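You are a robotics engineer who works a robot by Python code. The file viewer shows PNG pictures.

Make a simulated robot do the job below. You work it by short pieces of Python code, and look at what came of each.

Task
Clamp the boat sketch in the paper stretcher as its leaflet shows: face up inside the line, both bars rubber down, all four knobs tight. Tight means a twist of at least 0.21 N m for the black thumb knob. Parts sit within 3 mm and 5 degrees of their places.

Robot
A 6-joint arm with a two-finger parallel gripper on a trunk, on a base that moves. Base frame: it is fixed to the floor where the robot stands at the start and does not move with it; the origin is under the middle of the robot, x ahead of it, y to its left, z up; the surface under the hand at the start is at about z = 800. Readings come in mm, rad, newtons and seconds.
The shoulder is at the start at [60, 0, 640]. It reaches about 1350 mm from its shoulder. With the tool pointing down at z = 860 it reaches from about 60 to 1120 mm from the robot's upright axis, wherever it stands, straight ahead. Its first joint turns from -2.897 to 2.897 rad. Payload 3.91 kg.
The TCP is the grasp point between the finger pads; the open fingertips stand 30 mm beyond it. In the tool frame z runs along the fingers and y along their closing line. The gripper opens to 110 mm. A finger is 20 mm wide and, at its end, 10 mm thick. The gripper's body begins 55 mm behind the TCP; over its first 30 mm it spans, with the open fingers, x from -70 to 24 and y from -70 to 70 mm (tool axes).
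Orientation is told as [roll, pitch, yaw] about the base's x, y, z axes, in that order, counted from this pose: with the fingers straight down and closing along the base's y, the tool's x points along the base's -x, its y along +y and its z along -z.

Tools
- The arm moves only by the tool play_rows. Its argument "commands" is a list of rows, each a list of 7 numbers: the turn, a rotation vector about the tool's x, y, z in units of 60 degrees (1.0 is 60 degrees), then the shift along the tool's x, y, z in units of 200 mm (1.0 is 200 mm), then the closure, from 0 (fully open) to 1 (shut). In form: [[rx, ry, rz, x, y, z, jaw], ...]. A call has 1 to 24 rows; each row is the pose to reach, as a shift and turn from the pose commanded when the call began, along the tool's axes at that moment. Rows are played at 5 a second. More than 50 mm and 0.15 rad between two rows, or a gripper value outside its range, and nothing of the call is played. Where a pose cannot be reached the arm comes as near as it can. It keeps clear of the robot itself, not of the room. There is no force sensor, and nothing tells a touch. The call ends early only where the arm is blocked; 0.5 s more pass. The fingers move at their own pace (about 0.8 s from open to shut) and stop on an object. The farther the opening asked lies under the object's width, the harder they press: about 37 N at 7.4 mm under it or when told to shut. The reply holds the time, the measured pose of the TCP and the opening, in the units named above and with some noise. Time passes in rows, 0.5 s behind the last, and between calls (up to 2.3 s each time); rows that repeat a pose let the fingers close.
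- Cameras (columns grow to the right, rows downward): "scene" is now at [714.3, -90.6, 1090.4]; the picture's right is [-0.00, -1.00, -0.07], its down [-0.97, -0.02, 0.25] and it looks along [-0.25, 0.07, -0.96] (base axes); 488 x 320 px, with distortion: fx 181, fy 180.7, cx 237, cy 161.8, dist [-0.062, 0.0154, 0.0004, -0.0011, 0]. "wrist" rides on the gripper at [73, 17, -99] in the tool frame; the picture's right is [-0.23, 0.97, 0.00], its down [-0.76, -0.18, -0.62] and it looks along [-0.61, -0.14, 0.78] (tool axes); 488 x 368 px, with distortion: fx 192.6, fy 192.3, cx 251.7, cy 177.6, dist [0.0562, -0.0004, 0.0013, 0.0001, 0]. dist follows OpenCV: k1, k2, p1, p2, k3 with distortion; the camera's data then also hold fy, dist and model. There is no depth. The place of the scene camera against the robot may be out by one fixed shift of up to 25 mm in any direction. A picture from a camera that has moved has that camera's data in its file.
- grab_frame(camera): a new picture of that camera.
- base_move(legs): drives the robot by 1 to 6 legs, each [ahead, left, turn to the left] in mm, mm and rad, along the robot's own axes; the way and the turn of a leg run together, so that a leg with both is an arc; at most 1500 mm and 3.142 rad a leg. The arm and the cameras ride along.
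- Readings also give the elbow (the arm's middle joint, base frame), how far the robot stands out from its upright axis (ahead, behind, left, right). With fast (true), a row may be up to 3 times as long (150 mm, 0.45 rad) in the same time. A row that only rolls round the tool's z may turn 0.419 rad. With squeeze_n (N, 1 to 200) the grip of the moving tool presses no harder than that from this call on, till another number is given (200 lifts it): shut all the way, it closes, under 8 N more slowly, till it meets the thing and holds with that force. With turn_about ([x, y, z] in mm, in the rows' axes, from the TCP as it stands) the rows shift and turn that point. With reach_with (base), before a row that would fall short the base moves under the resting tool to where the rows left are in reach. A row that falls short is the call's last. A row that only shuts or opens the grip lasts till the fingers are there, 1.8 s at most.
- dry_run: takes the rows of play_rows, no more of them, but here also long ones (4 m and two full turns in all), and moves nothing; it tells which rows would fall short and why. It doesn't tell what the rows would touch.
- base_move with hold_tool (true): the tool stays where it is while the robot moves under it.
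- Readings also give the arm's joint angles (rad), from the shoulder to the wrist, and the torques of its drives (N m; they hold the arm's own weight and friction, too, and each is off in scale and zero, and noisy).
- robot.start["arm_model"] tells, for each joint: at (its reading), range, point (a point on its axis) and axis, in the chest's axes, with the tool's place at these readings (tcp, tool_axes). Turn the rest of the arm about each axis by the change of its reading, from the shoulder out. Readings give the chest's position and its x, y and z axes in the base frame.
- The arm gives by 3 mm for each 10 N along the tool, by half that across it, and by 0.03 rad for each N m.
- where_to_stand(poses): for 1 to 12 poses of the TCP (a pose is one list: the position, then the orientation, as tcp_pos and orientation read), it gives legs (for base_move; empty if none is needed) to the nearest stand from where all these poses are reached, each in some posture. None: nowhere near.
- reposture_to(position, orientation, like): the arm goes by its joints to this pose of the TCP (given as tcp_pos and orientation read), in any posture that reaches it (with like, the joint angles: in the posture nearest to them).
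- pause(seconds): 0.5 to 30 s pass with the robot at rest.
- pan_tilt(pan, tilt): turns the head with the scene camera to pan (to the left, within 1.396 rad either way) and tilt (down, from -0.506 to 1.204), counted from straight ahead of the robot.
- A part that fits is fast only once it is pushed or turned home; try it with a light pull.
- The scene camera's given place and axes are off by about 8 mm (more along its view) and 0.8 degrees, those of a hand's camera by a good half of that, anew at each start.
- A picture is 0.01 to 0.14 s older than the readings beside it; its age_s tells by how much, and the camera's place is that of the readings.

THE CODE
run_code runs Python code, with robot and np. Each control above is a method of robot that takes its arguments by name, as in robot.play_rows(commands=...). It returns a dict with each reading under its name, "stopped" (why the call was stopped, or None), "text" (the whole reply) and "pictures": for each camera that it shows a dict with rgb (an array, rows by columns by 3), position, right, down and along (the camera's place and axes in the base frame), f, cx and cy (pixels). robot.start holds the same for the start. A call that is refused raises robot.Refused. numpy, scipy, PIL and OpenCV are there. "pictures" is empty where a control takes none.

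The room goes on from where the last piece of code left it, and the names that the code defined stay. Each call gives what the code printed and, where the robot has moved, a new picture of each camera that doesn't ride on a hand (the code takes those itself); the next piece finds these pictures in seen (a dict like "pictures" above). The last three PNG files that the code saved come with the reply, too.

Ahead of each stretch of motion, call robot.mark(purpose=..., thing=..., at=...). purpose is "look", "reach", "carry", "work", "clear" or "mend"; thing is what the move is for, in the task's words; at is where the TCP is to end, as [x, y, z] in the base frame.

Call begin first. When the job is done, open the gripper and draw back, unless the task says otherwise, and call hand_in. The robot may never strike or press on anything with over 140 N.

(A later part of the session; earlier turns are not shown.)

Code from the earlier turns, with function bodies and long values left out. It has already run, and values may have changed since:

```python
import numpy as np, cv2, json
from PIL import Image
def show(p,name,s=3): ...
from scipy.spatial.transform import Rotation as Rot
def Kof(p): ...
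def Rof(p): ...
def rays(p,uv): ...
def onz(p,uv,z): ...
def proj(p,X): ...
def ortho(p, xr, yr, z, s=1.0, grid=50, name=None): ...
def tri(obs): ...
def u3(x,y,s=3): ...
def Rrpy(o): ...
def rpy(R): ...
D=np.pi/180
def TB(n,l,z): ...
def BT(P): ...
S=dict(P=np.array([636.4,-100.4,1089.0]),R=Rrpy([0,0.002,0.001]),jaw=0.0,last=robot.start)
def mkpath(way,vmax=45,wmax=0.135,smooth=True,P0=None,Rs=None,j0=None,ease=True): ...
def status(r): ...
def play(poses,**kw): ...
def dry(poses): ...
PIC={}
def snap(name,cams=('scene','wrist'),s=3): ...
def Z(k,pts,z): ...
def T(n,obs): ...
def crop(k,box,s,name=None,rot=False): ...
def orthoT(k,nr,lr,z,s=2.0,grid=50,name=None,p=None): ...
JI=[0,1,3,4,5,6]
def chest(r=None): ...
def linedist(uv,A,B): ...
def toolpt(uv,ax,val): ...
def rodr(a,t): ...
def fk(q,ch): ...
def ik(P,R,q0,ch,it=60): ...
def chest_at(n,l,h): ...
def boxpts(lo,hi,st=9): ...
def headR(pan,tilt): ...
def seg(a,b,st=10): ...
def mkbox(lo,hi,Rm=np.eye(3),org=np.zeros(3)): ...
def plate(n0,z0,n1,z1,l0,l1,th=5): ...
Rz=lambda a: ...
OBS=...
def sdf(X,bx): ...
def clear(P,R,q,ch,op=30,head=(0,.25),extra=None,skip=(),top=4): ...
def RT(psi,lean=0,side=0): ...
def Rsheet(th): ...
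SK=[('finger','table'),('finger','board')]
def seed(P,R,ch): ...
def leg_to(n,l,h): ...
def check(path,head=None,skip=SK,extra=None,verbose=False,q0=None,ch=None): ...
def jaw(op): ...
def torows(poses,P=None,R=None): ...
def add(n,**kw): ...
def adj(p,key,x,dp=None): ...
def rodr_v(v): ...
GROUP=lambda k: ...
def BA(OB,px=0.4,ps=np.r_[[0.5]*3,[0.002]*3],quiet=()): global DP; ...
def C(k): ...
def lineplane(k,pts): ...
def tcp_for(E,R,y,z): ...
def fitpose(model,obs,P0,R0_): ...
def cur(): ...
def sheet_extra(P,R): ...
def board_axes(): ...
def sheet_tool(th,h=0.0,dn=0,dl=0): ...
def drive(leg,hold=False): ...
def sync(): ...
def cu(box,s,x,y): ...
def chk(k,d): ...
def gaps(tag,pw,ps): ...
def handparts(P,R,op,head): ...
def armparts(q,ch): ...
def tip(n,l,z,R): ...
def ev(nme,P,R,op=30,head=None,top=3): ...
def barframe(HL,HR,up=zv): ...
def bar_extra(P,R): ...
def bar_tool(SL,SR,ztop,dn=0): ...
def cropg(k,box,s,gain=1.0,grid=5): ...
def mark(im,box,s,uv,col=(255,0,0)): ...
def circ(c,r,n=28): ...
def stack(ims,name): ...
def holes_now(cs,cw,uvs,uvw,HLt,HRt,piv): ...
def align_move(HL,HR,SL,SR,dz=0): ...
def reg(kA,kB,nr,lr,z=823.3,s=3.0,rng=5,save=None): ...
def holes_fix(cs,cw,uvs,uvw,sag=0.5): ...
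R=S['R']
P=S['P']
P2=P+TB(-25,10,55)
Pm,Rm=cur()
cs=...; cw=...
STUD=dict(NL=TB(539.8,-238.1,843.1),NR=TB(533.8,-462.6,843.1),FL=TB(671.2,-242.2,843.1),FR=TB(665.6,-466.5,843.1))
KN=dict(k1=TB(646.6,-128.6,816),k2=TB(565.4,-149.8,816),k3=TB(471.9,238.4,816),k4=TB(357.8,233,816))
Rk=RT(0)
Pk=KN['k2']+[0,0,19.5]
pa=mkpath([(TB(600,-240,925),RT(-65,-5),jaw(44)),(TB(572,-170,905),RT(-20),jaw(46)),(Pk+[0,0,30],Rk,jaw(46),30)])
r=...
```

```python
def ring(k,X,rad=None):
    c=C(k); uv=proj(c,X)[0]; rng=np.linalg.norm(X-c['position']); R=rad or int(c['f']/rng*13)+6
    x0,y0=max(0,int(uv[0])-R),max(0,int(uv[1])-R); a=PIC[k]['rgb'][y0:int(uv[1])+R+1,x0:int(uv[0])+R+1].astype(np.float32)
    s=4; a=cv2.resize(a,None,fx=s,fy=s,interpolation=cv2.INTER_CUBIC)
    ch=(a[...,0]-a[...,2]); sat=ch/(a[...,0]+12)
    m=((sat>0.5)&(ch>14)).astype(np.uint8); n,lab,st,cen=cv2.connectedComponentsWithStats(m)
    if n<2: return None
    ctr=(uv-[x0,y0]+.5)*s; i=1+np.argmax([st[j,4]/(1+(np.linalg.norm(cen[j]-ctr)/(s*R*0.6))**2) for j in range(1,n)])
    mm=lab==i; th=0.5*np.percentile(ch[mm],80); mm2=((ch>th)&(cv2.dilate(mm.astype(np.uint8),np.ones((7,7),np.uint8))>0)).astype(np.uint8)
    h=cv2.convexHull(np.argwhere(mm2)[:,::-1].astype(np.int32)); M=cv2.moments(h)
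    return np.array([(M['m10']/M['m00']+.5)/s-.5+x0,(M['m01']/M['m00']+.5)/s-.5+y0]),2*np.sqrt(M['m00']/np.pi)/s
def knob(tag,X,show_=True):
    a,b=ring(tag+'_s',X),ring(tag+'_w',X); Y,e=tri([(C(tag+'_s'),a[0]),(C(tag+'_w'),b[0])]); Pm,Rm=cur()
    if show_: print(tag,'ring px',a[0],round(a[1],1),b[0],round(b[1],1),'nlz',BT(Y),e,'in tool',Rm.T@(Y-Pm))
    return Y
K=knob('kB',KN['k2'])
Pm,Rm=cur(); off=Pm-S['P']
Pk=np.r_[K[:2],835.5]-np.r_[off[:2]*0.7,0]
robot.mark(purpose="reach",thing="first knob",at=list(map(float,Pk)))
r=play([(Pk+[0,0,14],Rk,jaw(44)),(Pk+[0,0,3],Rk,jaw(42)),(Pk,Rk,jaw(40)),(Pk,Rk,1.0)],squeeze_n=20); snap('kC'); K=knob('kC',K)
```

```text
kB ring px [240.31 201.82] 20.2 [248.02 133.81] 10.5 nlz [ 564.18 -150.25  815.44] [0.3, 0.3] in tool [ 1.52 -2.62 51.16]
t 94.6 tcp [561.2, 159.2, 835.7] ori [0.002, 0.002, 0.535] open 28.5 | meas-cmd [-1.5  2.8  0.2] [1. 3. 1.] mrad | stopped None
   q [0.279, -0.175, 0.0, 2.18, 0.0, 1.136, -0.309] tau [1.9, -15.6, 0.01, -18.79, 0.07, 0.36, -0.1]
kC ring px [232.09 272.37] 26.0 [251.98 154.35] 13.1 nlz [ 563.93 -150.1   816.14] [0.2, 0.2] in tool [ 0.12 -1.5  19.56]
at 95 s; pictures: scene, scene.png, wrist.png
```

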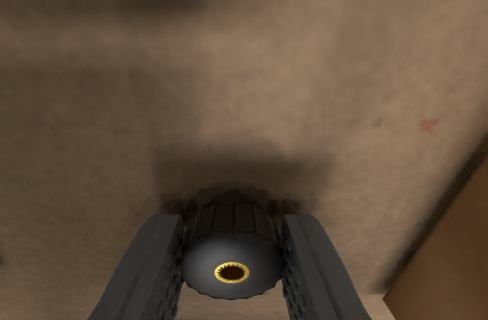

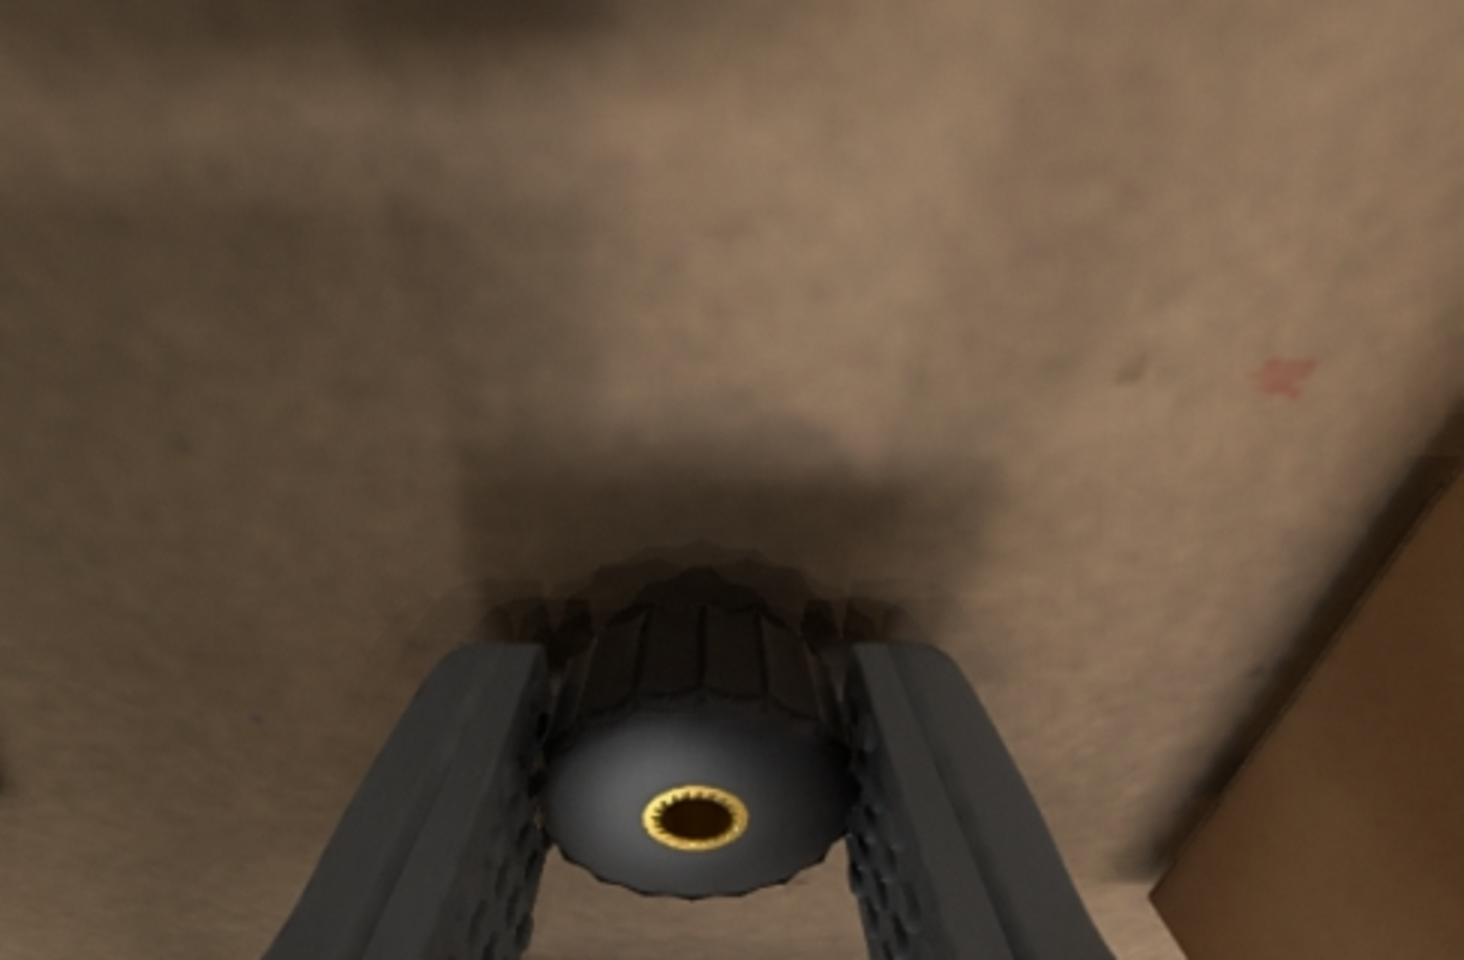

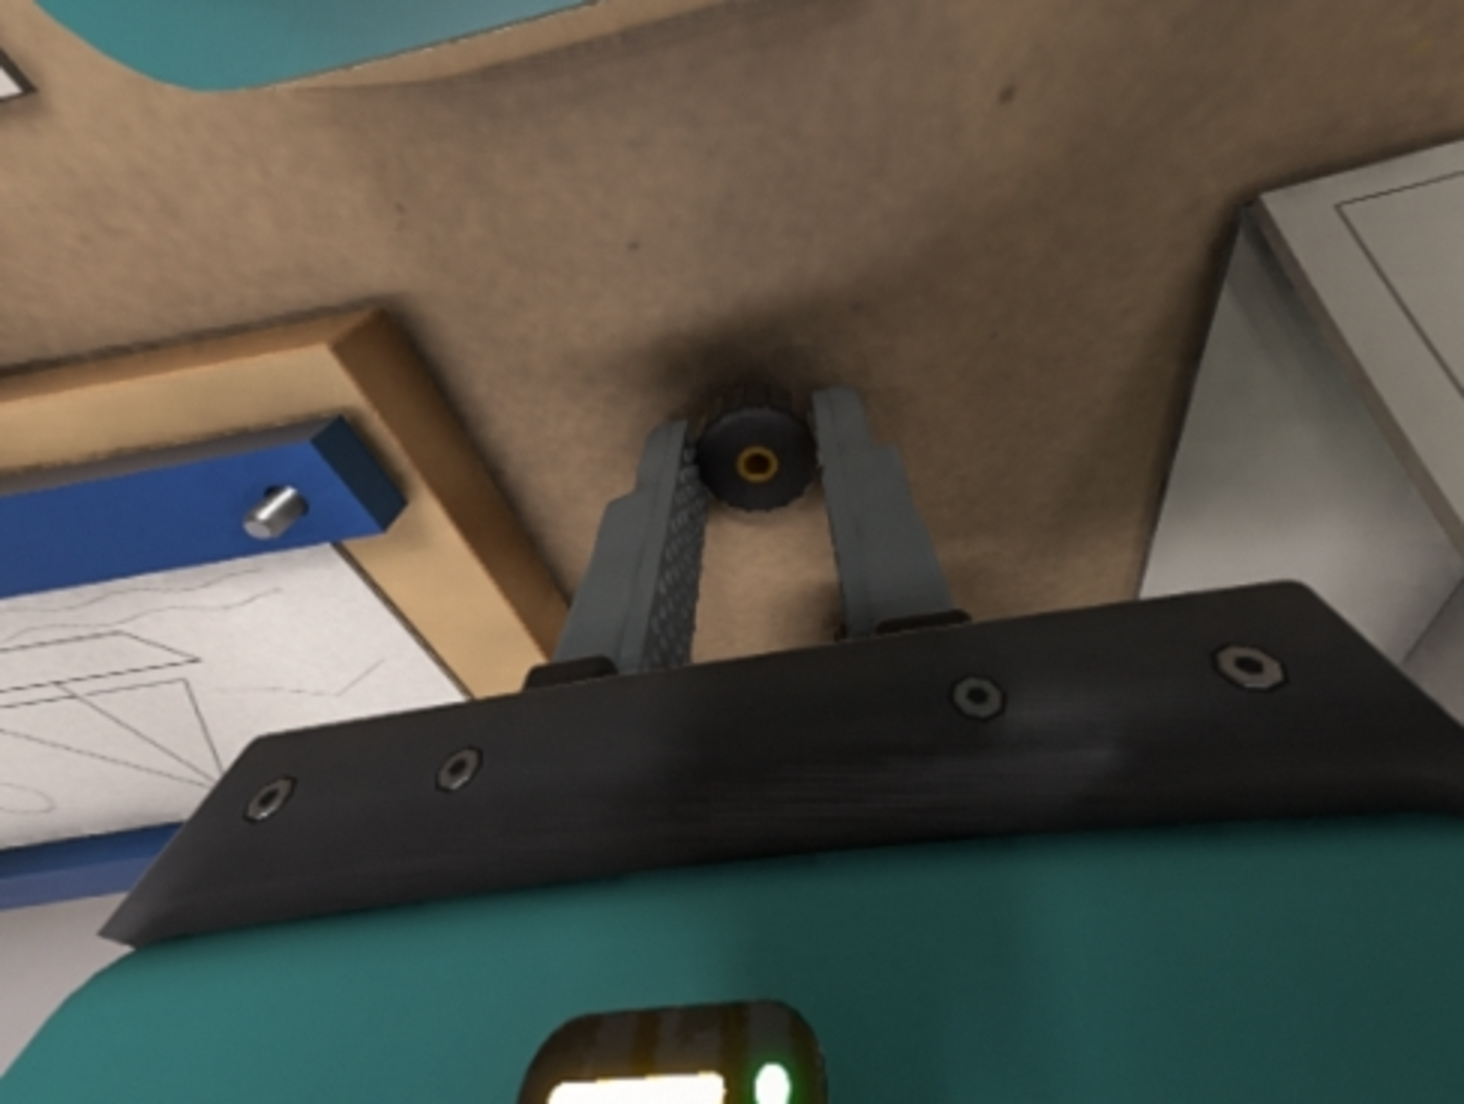

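```python
del OBS['k2']
MW=np.mean([Rrpy(p['reading']['orientation']).T@(p['position']-np.array(p['reading']['tcp_pos'])) for k,p in PIC.items() if k.endswith('_w')],0)
MR=Rot.from_matrix([Rof(p)@Rrpy(p['reading']['orientation']) for k,p in PIC.items() if k.endswith('_w')]).mean().as_matrix()
def camtool(tag):
    p=PIC[tag+'_w']; R=Rof(p).T@MR; return p['position']-R@MW,R
Pc,Rc=camtool('kC'); KT=Rc.T@(K-Pc); print('mount',MW,'knob in tool',KT)
def scan(st,lean,psis,zk=852.5,op=40,side=0,ktz=19.6):
    q=None
    for ps in psis:
        R=RT(ps,lean,side); P=np.r_[STUD[st][:2],zk]-ktz*R[:,2]
        q,ok=seed(P,R,chest()) if q is None else ik(P,R,q,chest())
        print('  ',st,lean,ps,ok,q[JI][3:],clear(P,R,q,chest(),op=op,head=(0,.45),skip=[('finger',o) for o in ('bar1','bar2','board','s'+st)],top=2))
scan('NL',0,range(140,-211,-35)); scan('NR',0,range(130,-211,-42))
Rk=RT(100); Ph=np.r_[STUD['NL'][:2],843.1+30+16+19.6]
pa=mkpath([(S['P']+TB(0,-4,45),RT(8),1),(TB(552,-200,912),RT(55),1),(Ph,Rk,1)])
check(pa,skip=SK); r=dry(pa)
```

```text
mount [ 73.77  17.38 -98.87] knob in tool [ 1.19 -0.83 19.08]
   NL 0 140 True [-0.    1.2  -2.95] [(-1, 'head', 'cup'), (21, 'head', 'fount')]
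   NL 0 105 True [-0.    1.2  -2.34] [(-8, 'head', 'cup'), (21, 'head', 'fount')]
   NL 0 70 True [-0.    1.2  -1.73] [(19, 'finger', 'fount'), (26, 'head', 'cup')]
   NL 0 35 True [-0.    1.2  -1.12] [(18, 'finger', 'fount'), (25, 'wcam', 'leaf1')]
   NL 0 0 True [-0.    1.2  -0.51] [(32, 'wcam', 'leaf1'), (33, 'finger', 'fount')]
   NL 0 -35 True [-0.    1.2   0.11] [(36, 'fore', 'leaf1'), (38, 'wrist', 'leaf1')]
   NL 0 -70 True [-0.    1.2   0.72] [(36, 'fore', 'leaf1'), (38, 'finger', 'fount')]
   NL 0 -105 True [-0.    1.2   1.33] [(20, 'finger', 'fount'), (34, 'rail', 'cup')]
   NL 0 -140 True [-0.    1.2   1.94] [(19, 'finger', 'fount'), (24, 'head', 'leaf1')]
   NL 0 -175 True [-0.    1.2   2.55] [(11, 'head', 'cup'), (14, 'head', 'leaf1')]
   NL 0 -210 True [-0.    1.2   3.16] [(-1, 'head', 'cup'), (21, 'head', 'fount')]
   NR 0 130 False [-0.    1.21 -3.11] [(19, 'fore', 'leaf1'), (29, 'wrist', 'leaf1')]
   NR 0 88 True [-0.    1.21 -2.37] [(19, 'fore', 'leaf1'), (29, 'wrist', 'leaf1')]
   NR 0 46 True [-0.    1.21 -1.64] [(19, 'fore', 'leaf1'), (26, 'wcam', 'leaf1')]
   NR 0 4 True [-0.    1.21 -0.91] [(19, 'fore', 'leaf1'), (23, 'wcam', 'leaf1')]
   NR 0 -38 True [-0.    1.21 -0.18] [(19, 'fore', 'leaf1'), (29, 'wrist', 'leaf1')]
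   NR 0 -80 True [-0.    1.21  0.56] [(19, 'fore', 'leaf1'), (29, 'wrist', 'leaf1')]
   NR 0 -122 True [-0.    1.21  1.29] [(19, 'fore', 'leaf1'), (29, 'wrist', 'leaf1')]
   NR 0 -164 True [-0.    1.21  2.02] [(6, 'head', 'leaf1'), (19, 'fore', 'leaf1')]
   NR 0 -206 True [-0.    1.21  2.76] [(9, 'head', 'leaf1'), (19, 'fore', 'leaf1')]
rows 13 worst [((22, 12), ('head', 'cup')), ((27, 6), ('wcam', 'leaf1')), ((35, 12), ('finger', 'sNL')), ((41, 12), ('finger', 'bar1')), ((43, 11), ('finger', 'fount')), ((45, 2), ('head', 'leaf2')), ((50, 6), ('finger', 'cup'))] q end [ 0.48 -0.18  2.06 -0.    1.27 -2.25]
every row is in reach
at 95 s; pictures: scene
```

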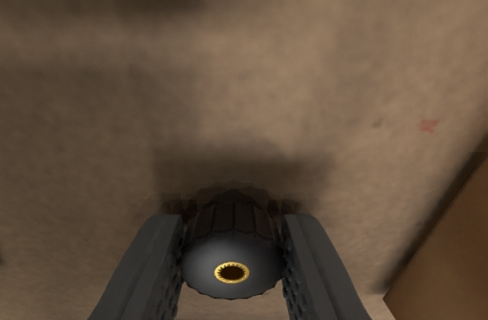

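```python
Rk=RT(80); Ph=np.r_[STUD['NL'][:2],843.1+30+16+19.3]
pa=mkpath([(S['P']+TB(0,-4,45),RT(8),1),(TB(552,-200,912),RT(48),1),(Ph,Rk,1)],wmax=0.145)
check(pa,skip=SK)
robot.mark(purpose="carry",thing="first knob",at=list(map(float,Ph-[0,0,31])))
r=play(pa,squeeze_n=20); snap('kD'); Pm,Rm=cur(); K=knob('kD',Pm+Rm@KT)
```

```text
rows 10 worst [((24, 5), ('wcam', 'leaf1')), ((30, 9), ('head', 'cup')), ((34, 9), ('finger', 'sNL')), ((41, 9), ('finger', 'bar1')), ((44, 6), ('finger', 'fount')), ((46, 2), ('head', 'leaf2')), ((46, 8), ('body', 'leaf1'))] q end [ 0.48 -0.18  2.06 -0.    1.27 -1.9 ]
t 97.2 tcp [585.1, 72.0, 909.6] ori [0.003, -0.003, 1.927] open 28.3 | meas-cmd [-0.7  2.2  1.2] [ 2.  4. -3.] mrad | stopped None
   q [0.473, -0.19, 0.0, 2.054, 0.005, 1.278, -1.899] tau [1.88, -14.35, 0.04, -18.96, -0.06, 0.32, -0.12]
kD ring px [290.08 282.83] 23.7 [251.95 154.43] 12.6 nlz [ 541.63 -236.16  890.86] [0.8, 0.8] in tool [ 0.11 -1.45 18.74]
at 97 s; pictures: scene, scene.png, wrist.png
```

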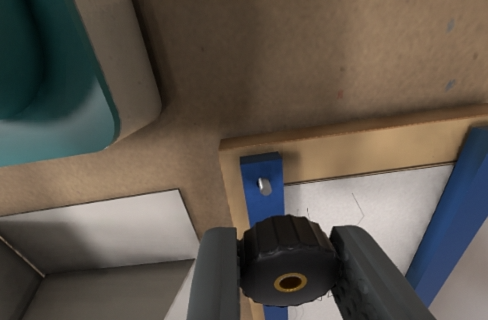

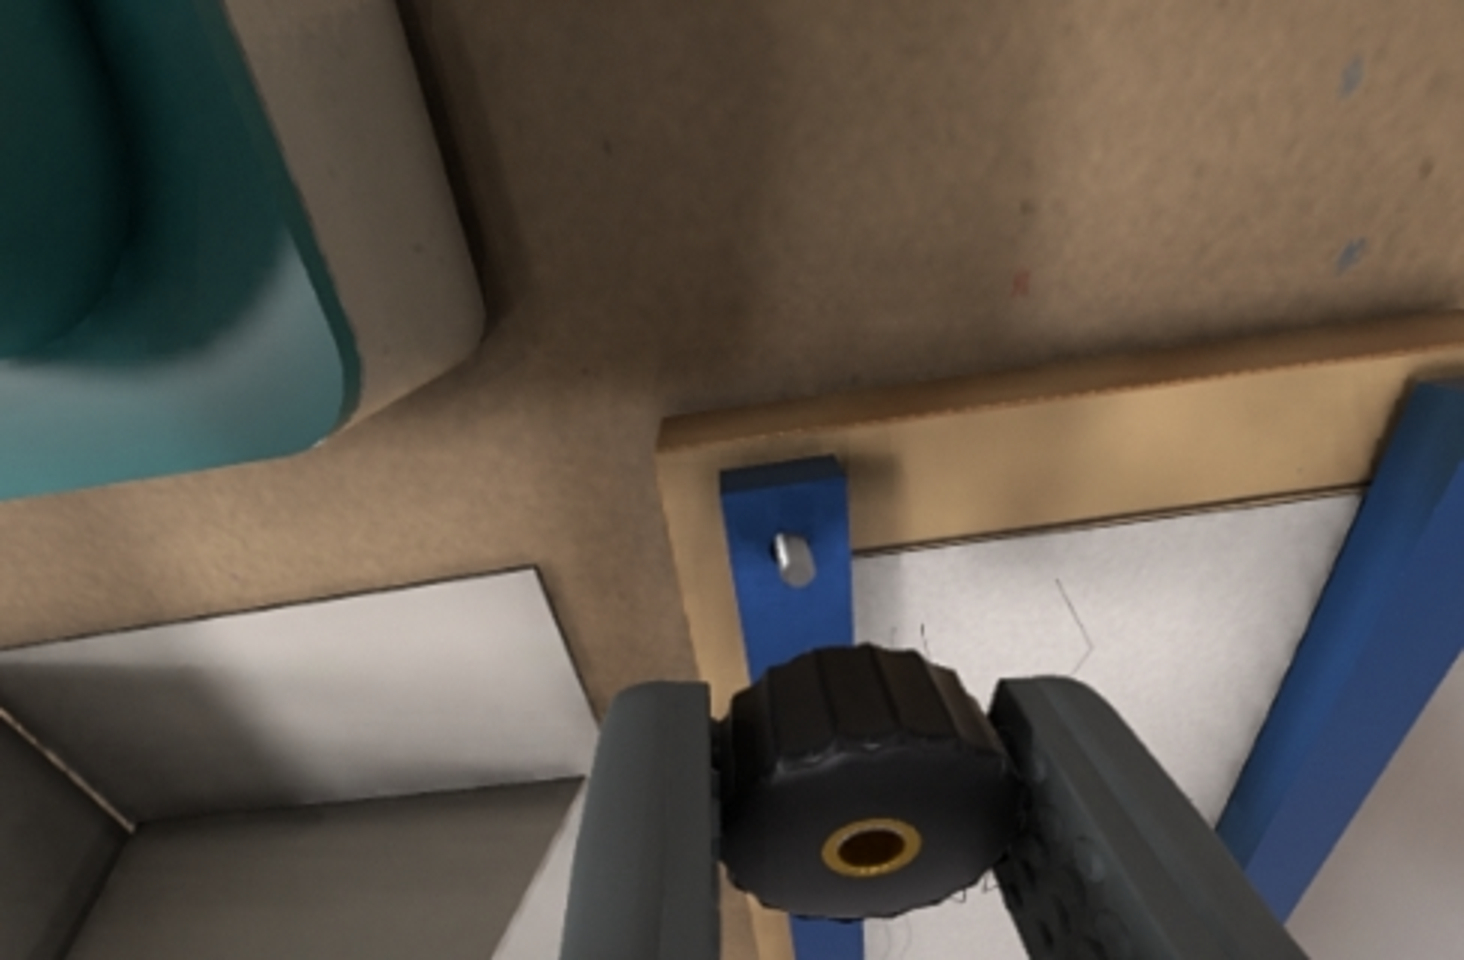

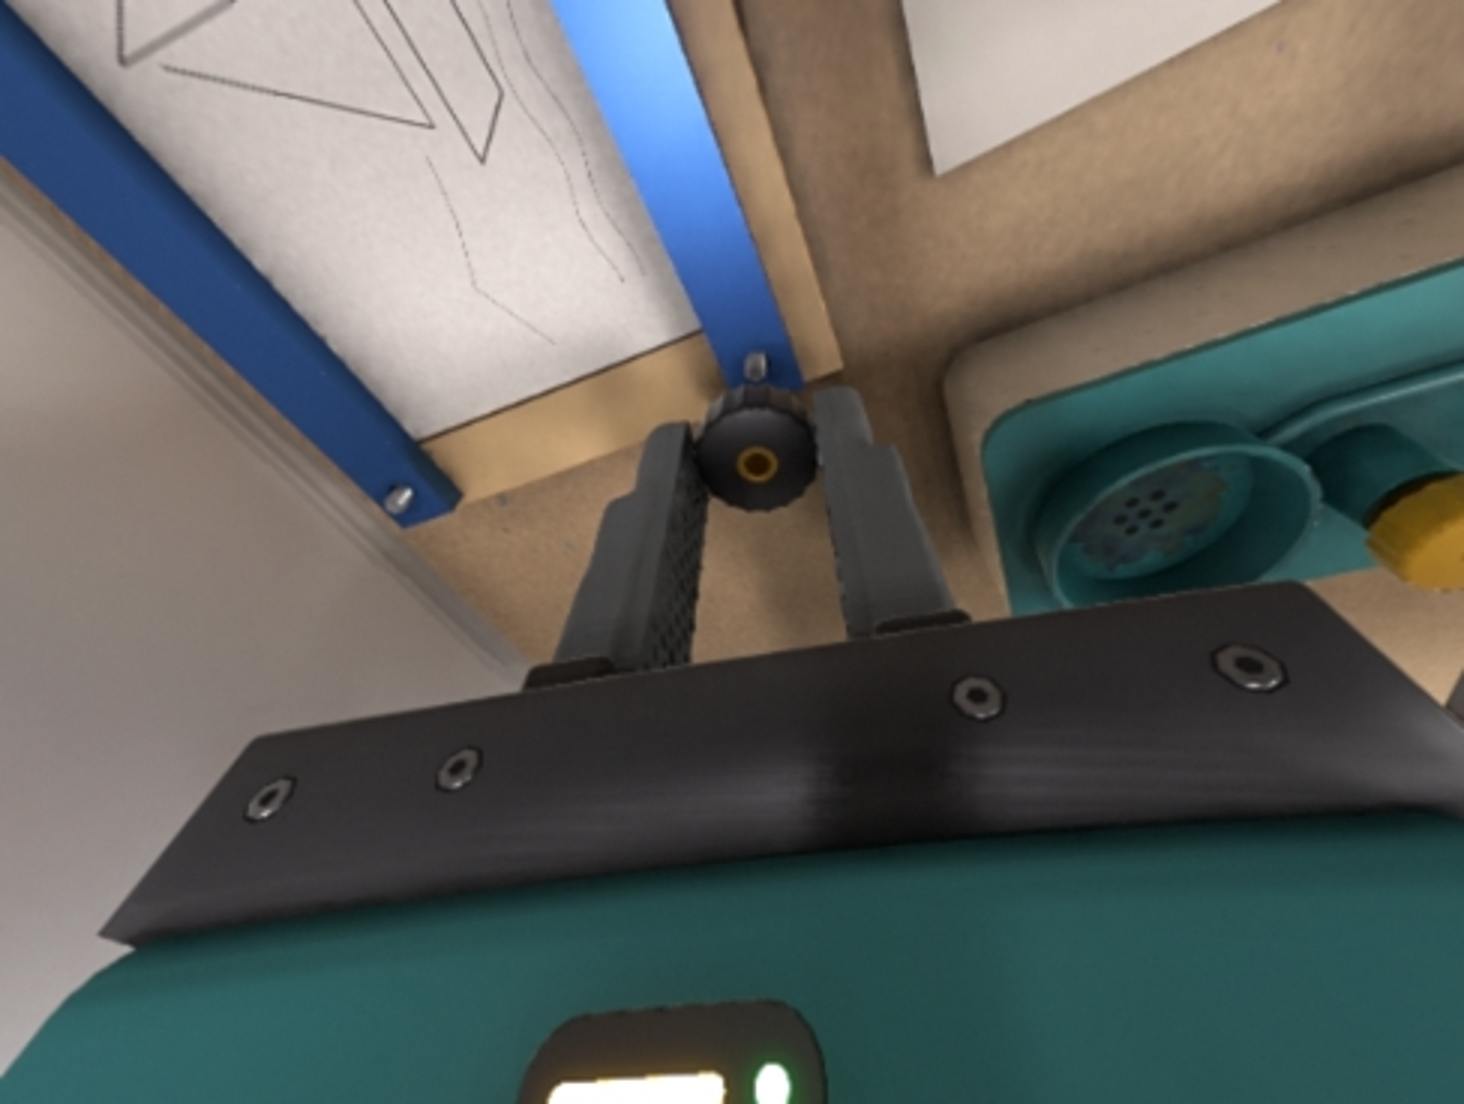

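```python
print(S)
print(T('NL',dict(kD_s=(797,573),kD_w=(756,372))))
print(K)
```

```text
{'P': array([585.83,  69.84, 908.4 ]), 'R': array([[ 0.35, -0.94,  0.  ],
       [-0.94, -0.35,  0.  ],
       [-0.  ,  0.  , -1.  ]]), 'jaw': 1.0, 'last': {'stopped': None, 'text': "t: 97.2\ntcp_pos: [585.1, 72.0, 909.6]\norientation: [0.003, -0.003, 1.927]\nopening: 28.3\njoint angles: [0.473, -0.19, 0.0, 2.054, 0.005, 1.278, -1.899]\njoint torques: [1.88, -14.35, 0.04, -18.96, -0.06, 0.32, -0.12]\nelbow: [47.0, 52.4, 1232.5]\njoints allow a turn about the tool's z of: [4.887, -1.047]\nrobot x, y, heading: [63.2, 26.3, 0.507]\nstands out: [545.0, 305.0, 305.0, 312.0]\nchest position: [115.4, 57.3, 639.2]\nchest axes: [[0.8758, 0.4827, -0.002], [-0.4827, 0.8758, 0.0005], [0.002, 0.0005, 1.0]]\nhead pan, tilt: [-0.002, 0.449]", 't': 97.2, 'tcp_pos': [585.1, 72.0, 909.6], 'orientation': [0.003, -0.003, 1.927], 'opening': 28.3, 'joint angles': [0.473, -0.19, 0.0, 2.054, 0.005, 1.278, -1.899], 'joint torques': [1.88, -14.35, 0.04, -18.96, -0.06, 0.32, -0.12], 'elbow': [47.0, 52.4, 1232.5], "joints allow a turn about the tool's z of": [4.887, -1.047], 'robot x, y, heading': [63.2, 26.3, 0.507], 'stands out': [545.0, 305.0, 305.0, 312.0], 'chest position': [115.4, 57.3, 639.2], 'chest axes': [[0.8758, 0.4827, -0.002], [-0.4827, 0.8758, 0.0005], [0.002, 0.0005, 1.0]], 'head pan, tilt': [-0.002, 0.449], 'pictures': {}}}
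NL nlz [ 541.09 -237.66  844.13] [0.8, 0.8]
[586.72  70.87 844.13]
[586.42  72.44 890.86]
at 97 s; pictures: none, as the robot has not moved
```

```python
a=cropg('kD_s',(225,140,305,220),9,1.5); b=cropg('kD_w',(215,85,295,165),9,1.5)
Image.fromarray(np.hstack([a,b])).save('c.png')
show(PIC['kD_s'],'scene.png',2); show(PIC['kD_w'],'wrist.png',2)
print(u3(797,573),u3(756,372), proj(C('kD_s'),K), proj(C('kD_w'),K))
```

```text
(265.3333333333333, 190.66666666666666) (251.66666666666666, 123.66666666666667) [[293.26 283.21]] [[253.07 153.89]]
at 97 s; pictures: c.png, scene.png, wrist.png
```

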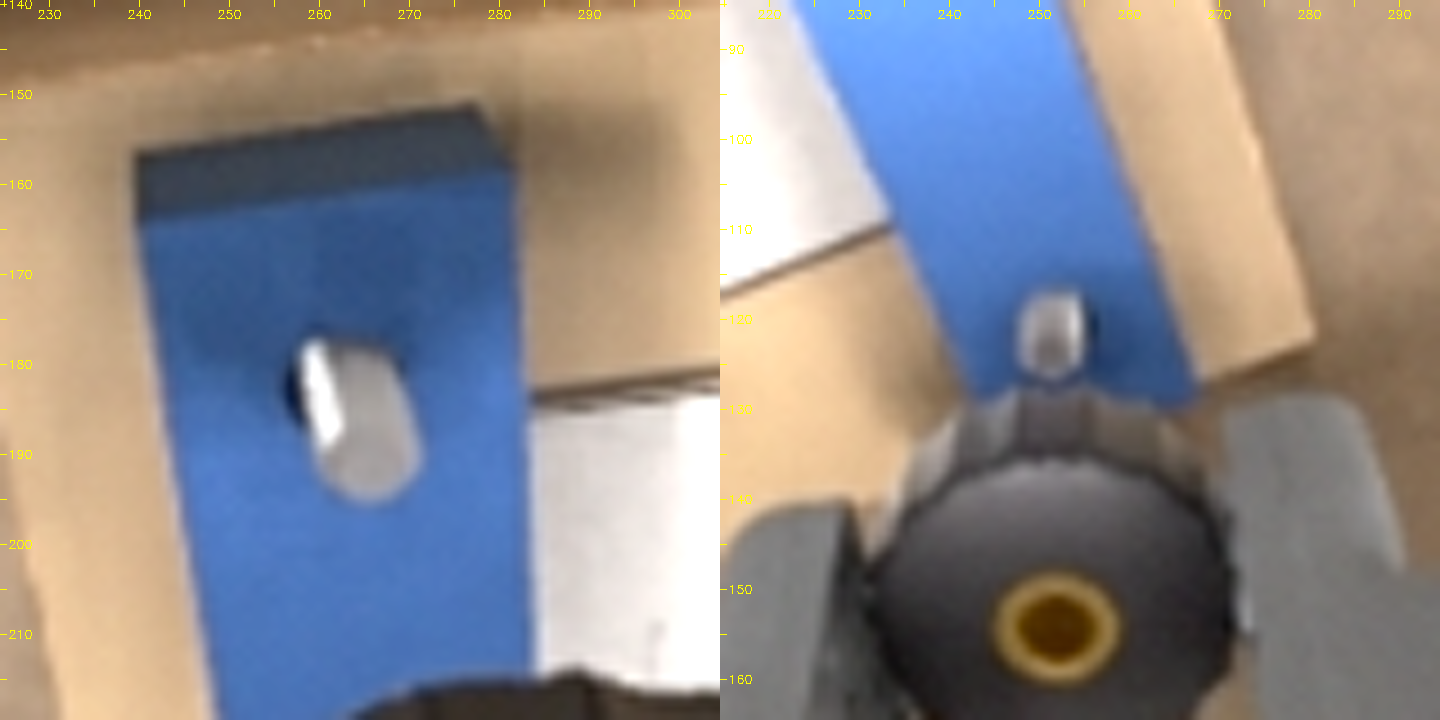

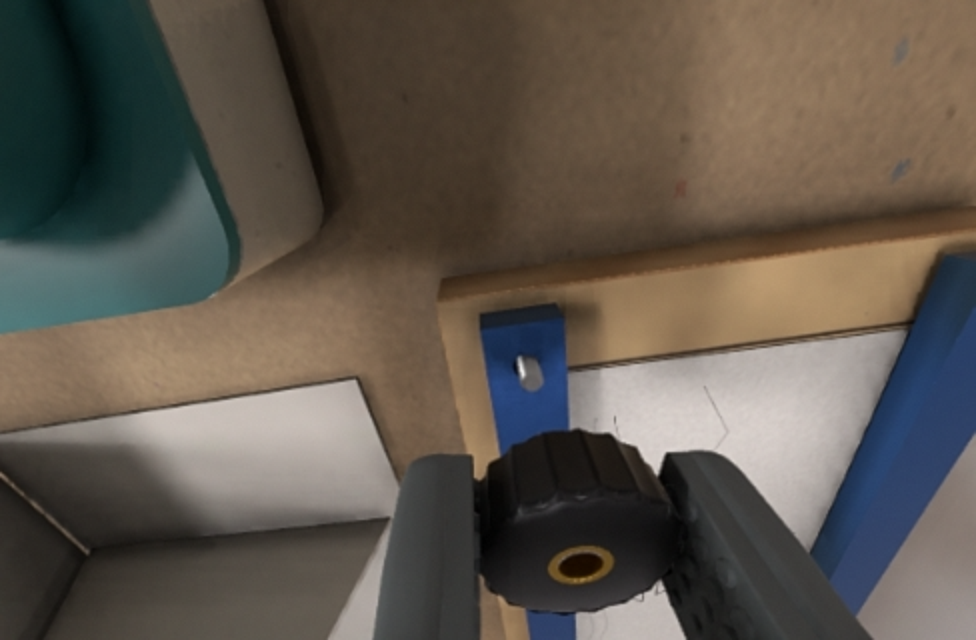

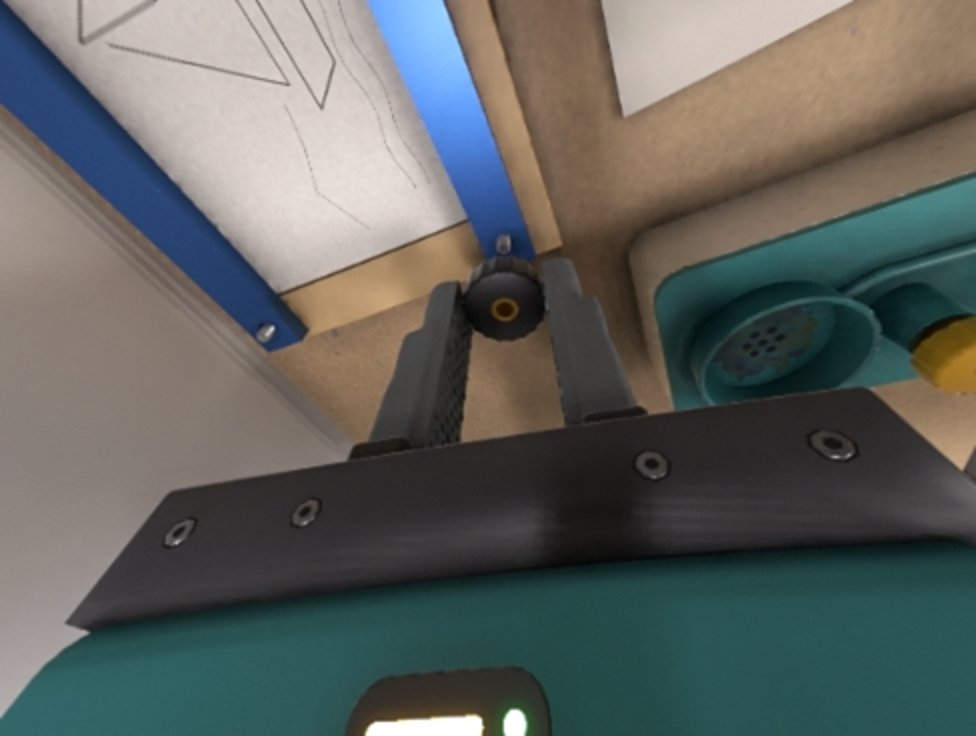

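```python
SN=T('NL',dict(kD_s=(265.3*3+1,190.6*3+1),kD_w=(251.3*3+1,123.5*3+1)))
Pm,Rm=cur(); tgt=Pm+(SN-K); tgt[2]=883; print(tgt)
P1=S['P'].copy(); P1[:2]+=(SN-K)[:2]; P1[2]=882.5
robot.mark(purpose='carry',thing='thumb knob (front left)',at=[float(tgt[0]),float(tgt[1]),877.0])
p=mkpath([(P1+[0,0,12],S['R'],1.0),(P1,S['R'],1.0)],vmax=14)
play(p)
snap('kE'); K=knob('kE',cur()[0]+cur()[1]@np.array([0.1,-1.5,19]))
print(cur()[0]-tgt, K-SN)
```

```text
NL nlz [ 541.23 -237.82  843.88] [0.9, 0.9]
[585.6   70.36 883.  ]
t 98.0 tcp [585.8, 69.9, 884.2] ori [0.003, -0.003, 1.926] open 28.3 | meas-cmd [-0.5  1.7  1.7] [ 2.  4. -4.] mrad | stopped None
   q [0.476, -0.18, 0.0, 2.093, 0.005, 1.229, -1.902] tau [0.5, -14.94, 0.11, -19.09, 0.11, 0.41, -0.01]
kE ring px [290.09 282.82] 23.6 [251.96 154.39] 12.7 nlz [ 540.97 -237.59  865.05] [0.7, 0.7] in tool [-0.59 -1.12 19.14]
[ 0.2  -0.46  1.2 ] [-0.35  0.07 21.17]
at 98 s; pictures: scene, scene.png, wrist.png
```

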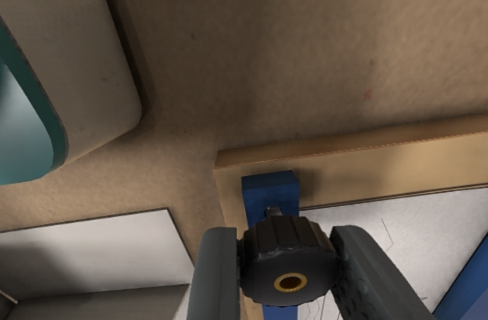

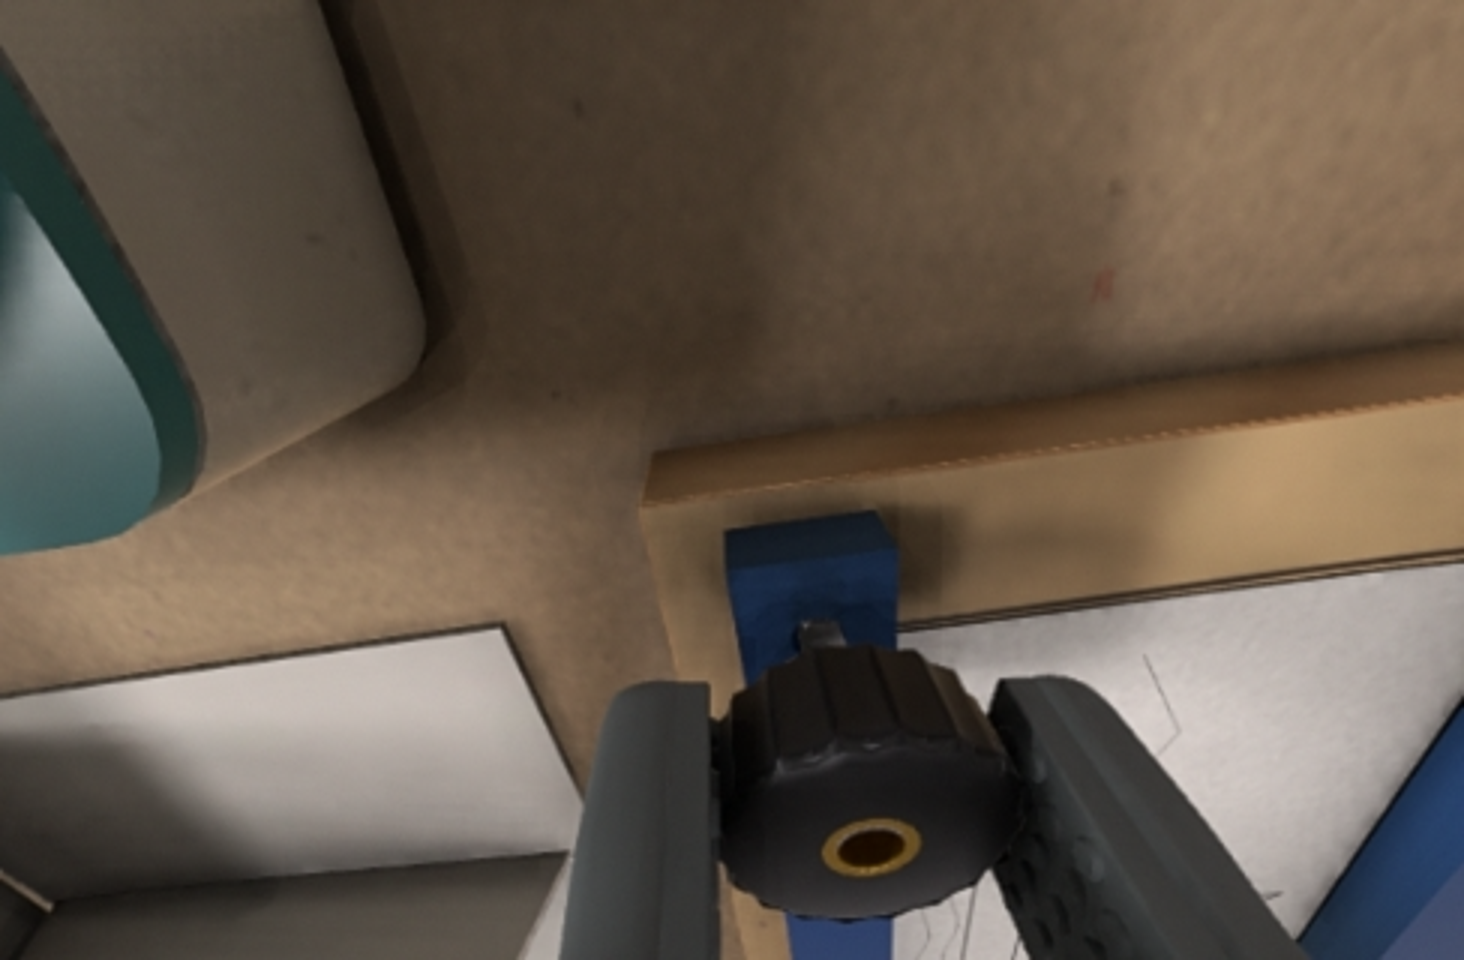

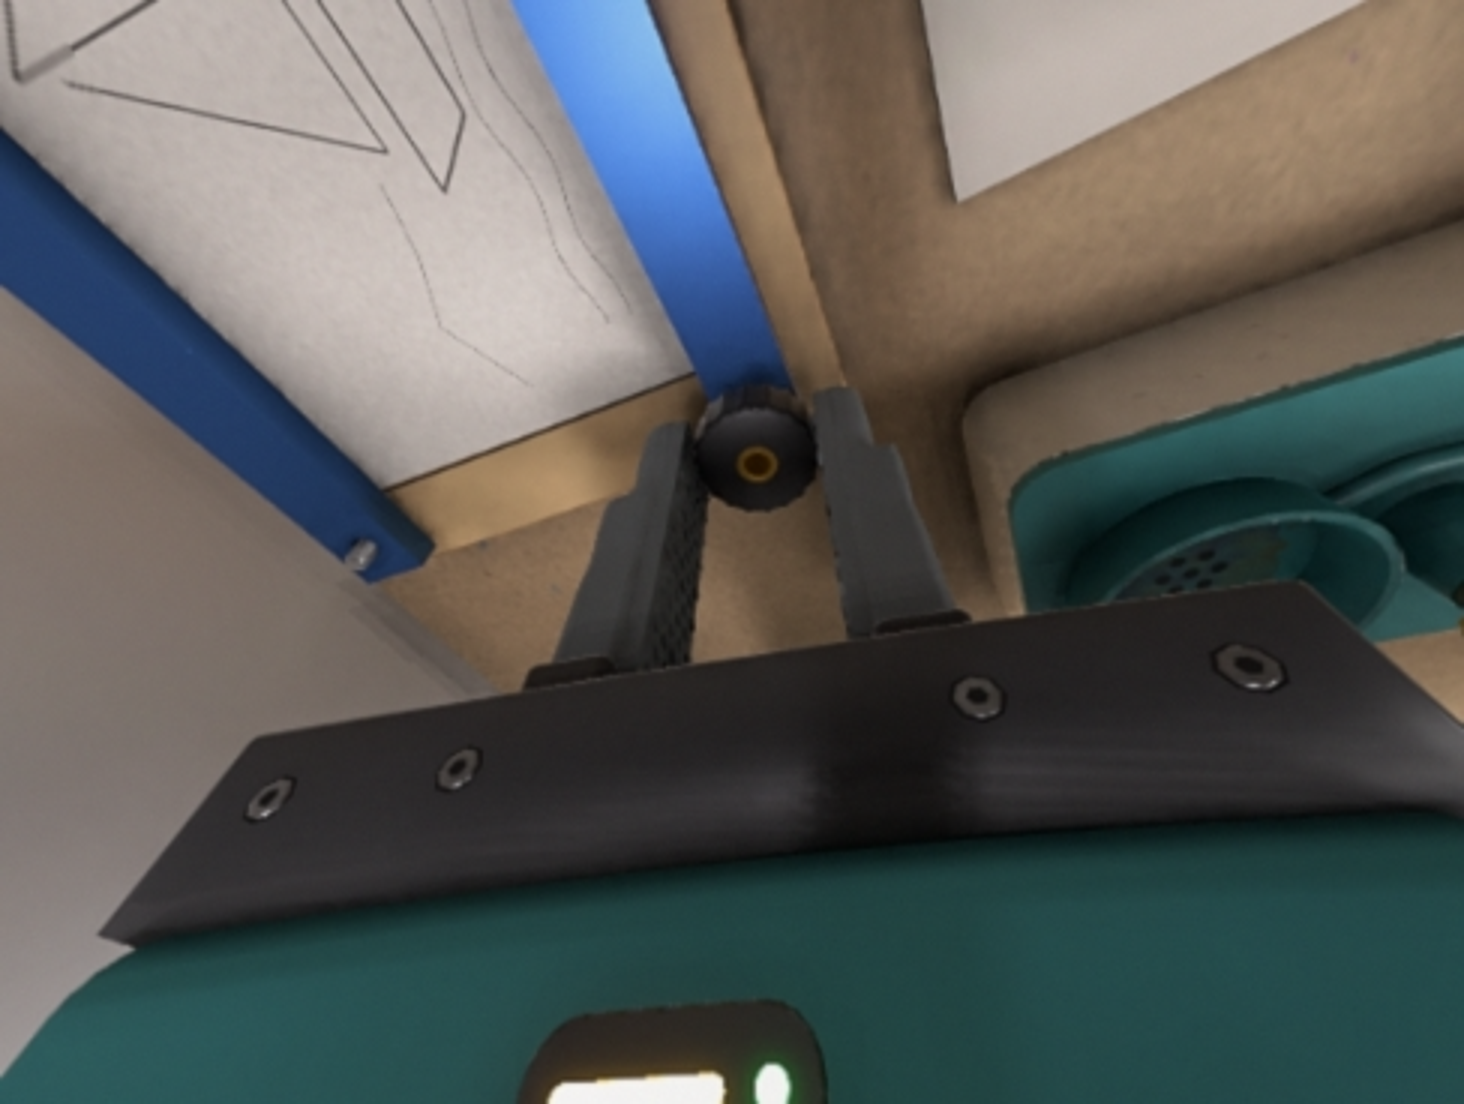

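```python
P1=S['P'].copy(); P1[0]+=0.2; P1[2]=874.5
p=mkpath([(P1,S['R'],1.0)],vmax=3)
play(p)
snap('kF',s=0); K=knob('kF',cur()[0]+cur()[1]@np.array([0.1,-1.5,19]))
print(K-SN)
Image.fromarray(np.hstack([cropg('kF_s',(230,160,360,320),5,1.5),cropg('kF_w',(210,100,290,200),8,1.5)])).save('c.png')
```

```text
t 98.8 tcp [585.3, 70.4, 878.4] ori [0.001, -0.003, 1.926] open 28.3 | meas-cmd [-1.2  2.2  3.9] [ 2.  2. -4.] mrad | stopped None
   q [0.476, -0.176, 0.0, 2.103, 0.003, 1.215, -1.901] tau [0.35, -12.07, 0.26, -15.99, 0.2, 0.7, -0.07]
kF ring px [289.87 282.63] 24.0 [252.07 154.31] 12.8 nlz [ 540.92 -238.9   857.99] [0.5, 0.5] in tool [ 1.36 -1.57 20.41]
[ 0.28 -1.08 14.11]
at 99 s; pictures: scene, c.png
```

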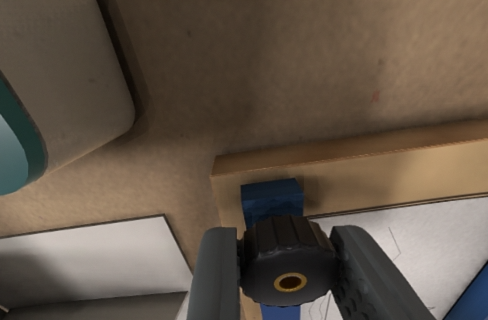

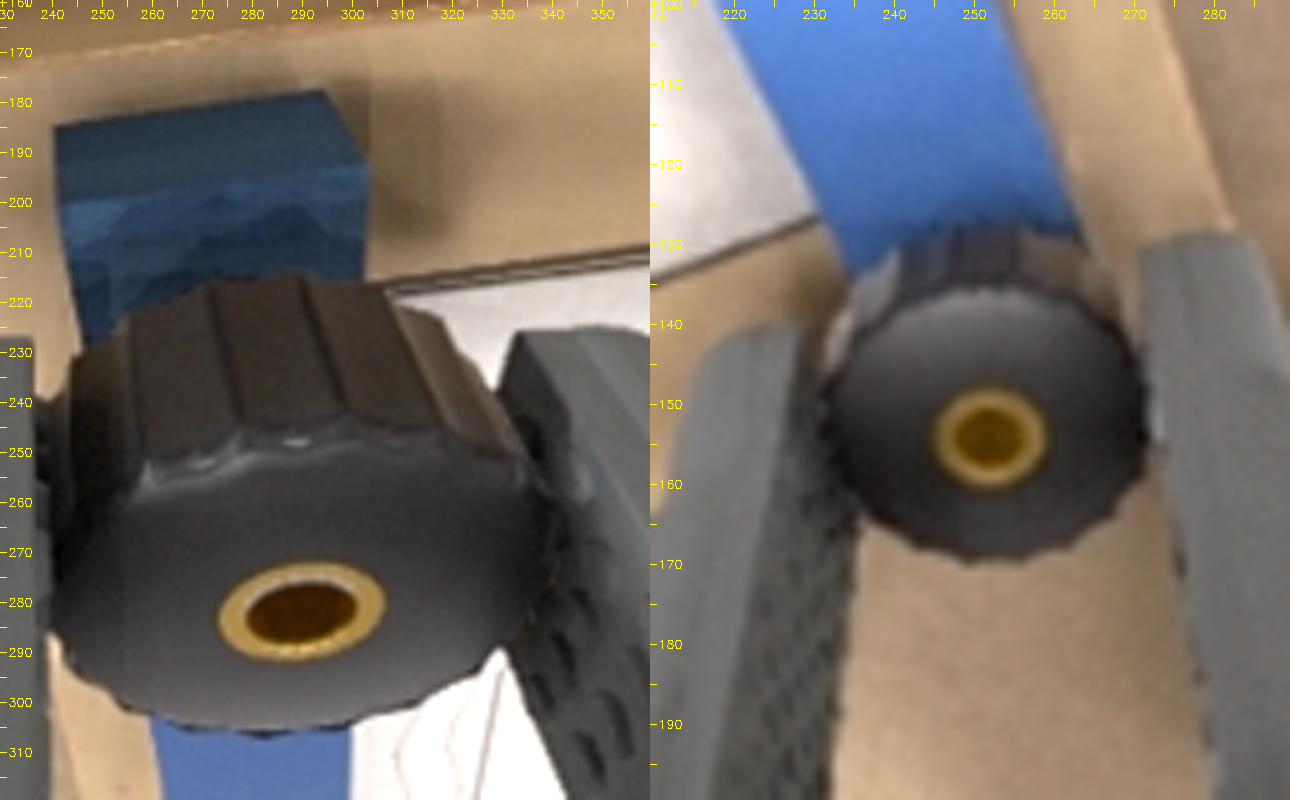

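```python
print(list(OBS.keys()), SK)
def rollp(psis,P=None,j=1.0): 
    return [((S['P'] if P is None else P).copy(),RT(a),j) for a in psis]
p=rollp(np.linspace(80,-158,11)[1:])
check(p,verbose=True)
print(dry(p)['text'])
```

```text
['leaf1', 'leaf2', 'ribR', 'ribL', 'rib2', 'table', 'wall', 'wallR', 'fount', 'cup', 'bottle', 'board', 'tray', 'k1', 'k3', 'k4', 'rest', 'sNL', 'sFL', 'sNR', 'sFR', 'bar1', 'bar2'] [('finger', 'table'), ('finger', 'board')]
0 [ 539.57 -239.87  874.5 ] [ 0.48 -0.17  2.11 -0.    1.21 -1.49] [(0, 'finger', 'sNL'), (7, 'finger', 'bar1')]
1 [ 539.57 -239.87  874.5 ] [ 0.48 -0.17  2.11 -0.    1.21 -1.07] [(0, 'finger', 'sNL'), (7, 'finger', 'bar1')]
2 [ 539.57 -239.87  874.5 ] [ 0.48 -0.17  2.11 -0.    1.21 -0.66] [(1, 'finger', 'sNL'), (7, 'finger', 'bar1')]
3 [ 539.57 -239.87  874.5 ] [ 0.48 -0.17  2.11 -0.    1.21 -0.24] [(0, 'finger', 'sNL'), (7, 'finger', 'bar1')]
4 [ 539.57 -239.87  874.5 ] [ 0.48 -0.17  2.11 -0.    1.21  0.17] [(0, 'finger', 'sNL'), (7, 'finger', 'bar1')]
5 [ 539.57 -239.87  874.5 ] [ 0.48 -0.17  2.11 -0.    1.21  0.59] [(0, 'finger', 'sNL'), (7, 'finger', 'bar1')]
6 [ 539.57 -239.87  874.5 ] [ 0.48 -0.17  2.11 -0.    1.21  1.  ] [(0, 'finger', 'sNL'), (7, 'finger', 'bar1')]
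7 [ 539.57 -239.87  874.5 ] [ 0.48 -0.17  2.11 -0.    1.21  1.42] [(0, 'finger', 'sNL'), (7, 'finger', 'bar1')]
8 [ 539.57 -239.87  874.5 ] [ 0.48 -0.17  2.11 -0.    1.21  1.83] [(0, 'finger', 'sNL'), (7, 'finger', 'bar1')]
9 [ 539.57 -239.87  874.5 ] [ 0.48 -0.17  2.11 -0.    1.21  2.25] [(0, 'finger', 'sNL'), (7, 'finger', 'bar1')]
rows 10 worst [((0, 0), ('finger', 'sNL')), ((7, 0), ('finger', 'bar1')), ((11, 9), ('head', 'leaf1')), ((23, 1), ('wcam', 'leaf1')), ((28, 9), ('head', 'cup')), ((31, 9), ('head', 'fount')), ((36, 0), ('fore', 'leaf1'))] q end [ 0.48 -0.17  2.11 -0.    1.21  2.25]
every row is in reach
every row is in reach
at 99 s; pictures: scene
```

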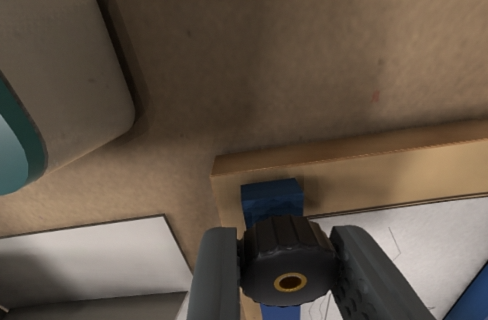

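```python
robot.mark(purpose='work',thing='thumb knob (front left)',at=[float(x) for x in cur()[0]])
p=rollp(np.linspace(80,-152,11)[1:])
play(p)
snap('kG',s=2); K=knob('kG',cur()[0]+cur()[1]@np.array([0.1,-1.5,19]))
print(K-SN)
Image.fromarray(np.hstack([cropg('kG_s',(230,160,360,320),5,1.5),cropg('kG_w',(210,100,290,200),8,1.5)])).save('c.png')
```

```text
t 101.3 tcp [585.0, 68.9, 877.8] ori [0.001, 0.004, -2.115] open 28.2 | meas-cmd [-1.5  0.7  3.3] [ 3. -3.  4.] mrad | stopped None
   q [0.478, -0.176, 0.0, 2.105, 0.003, 1.21, 2.14] tau [0.47, -12.07, 0.64, -17.14, 0.12, 0.38, -0.06]
kG ring px [243.24 317.14] 11.2 [252.15 154.36] 12.4 nlz [ 539.44 -237.23  857.28] [1.3, 1.3] in tool [ 1.25 -0.73 20.52]
[-1.84 -0.4  13.4 ]
at 101 s; pictures: scene, scene.png, wrist.png, c.png
```

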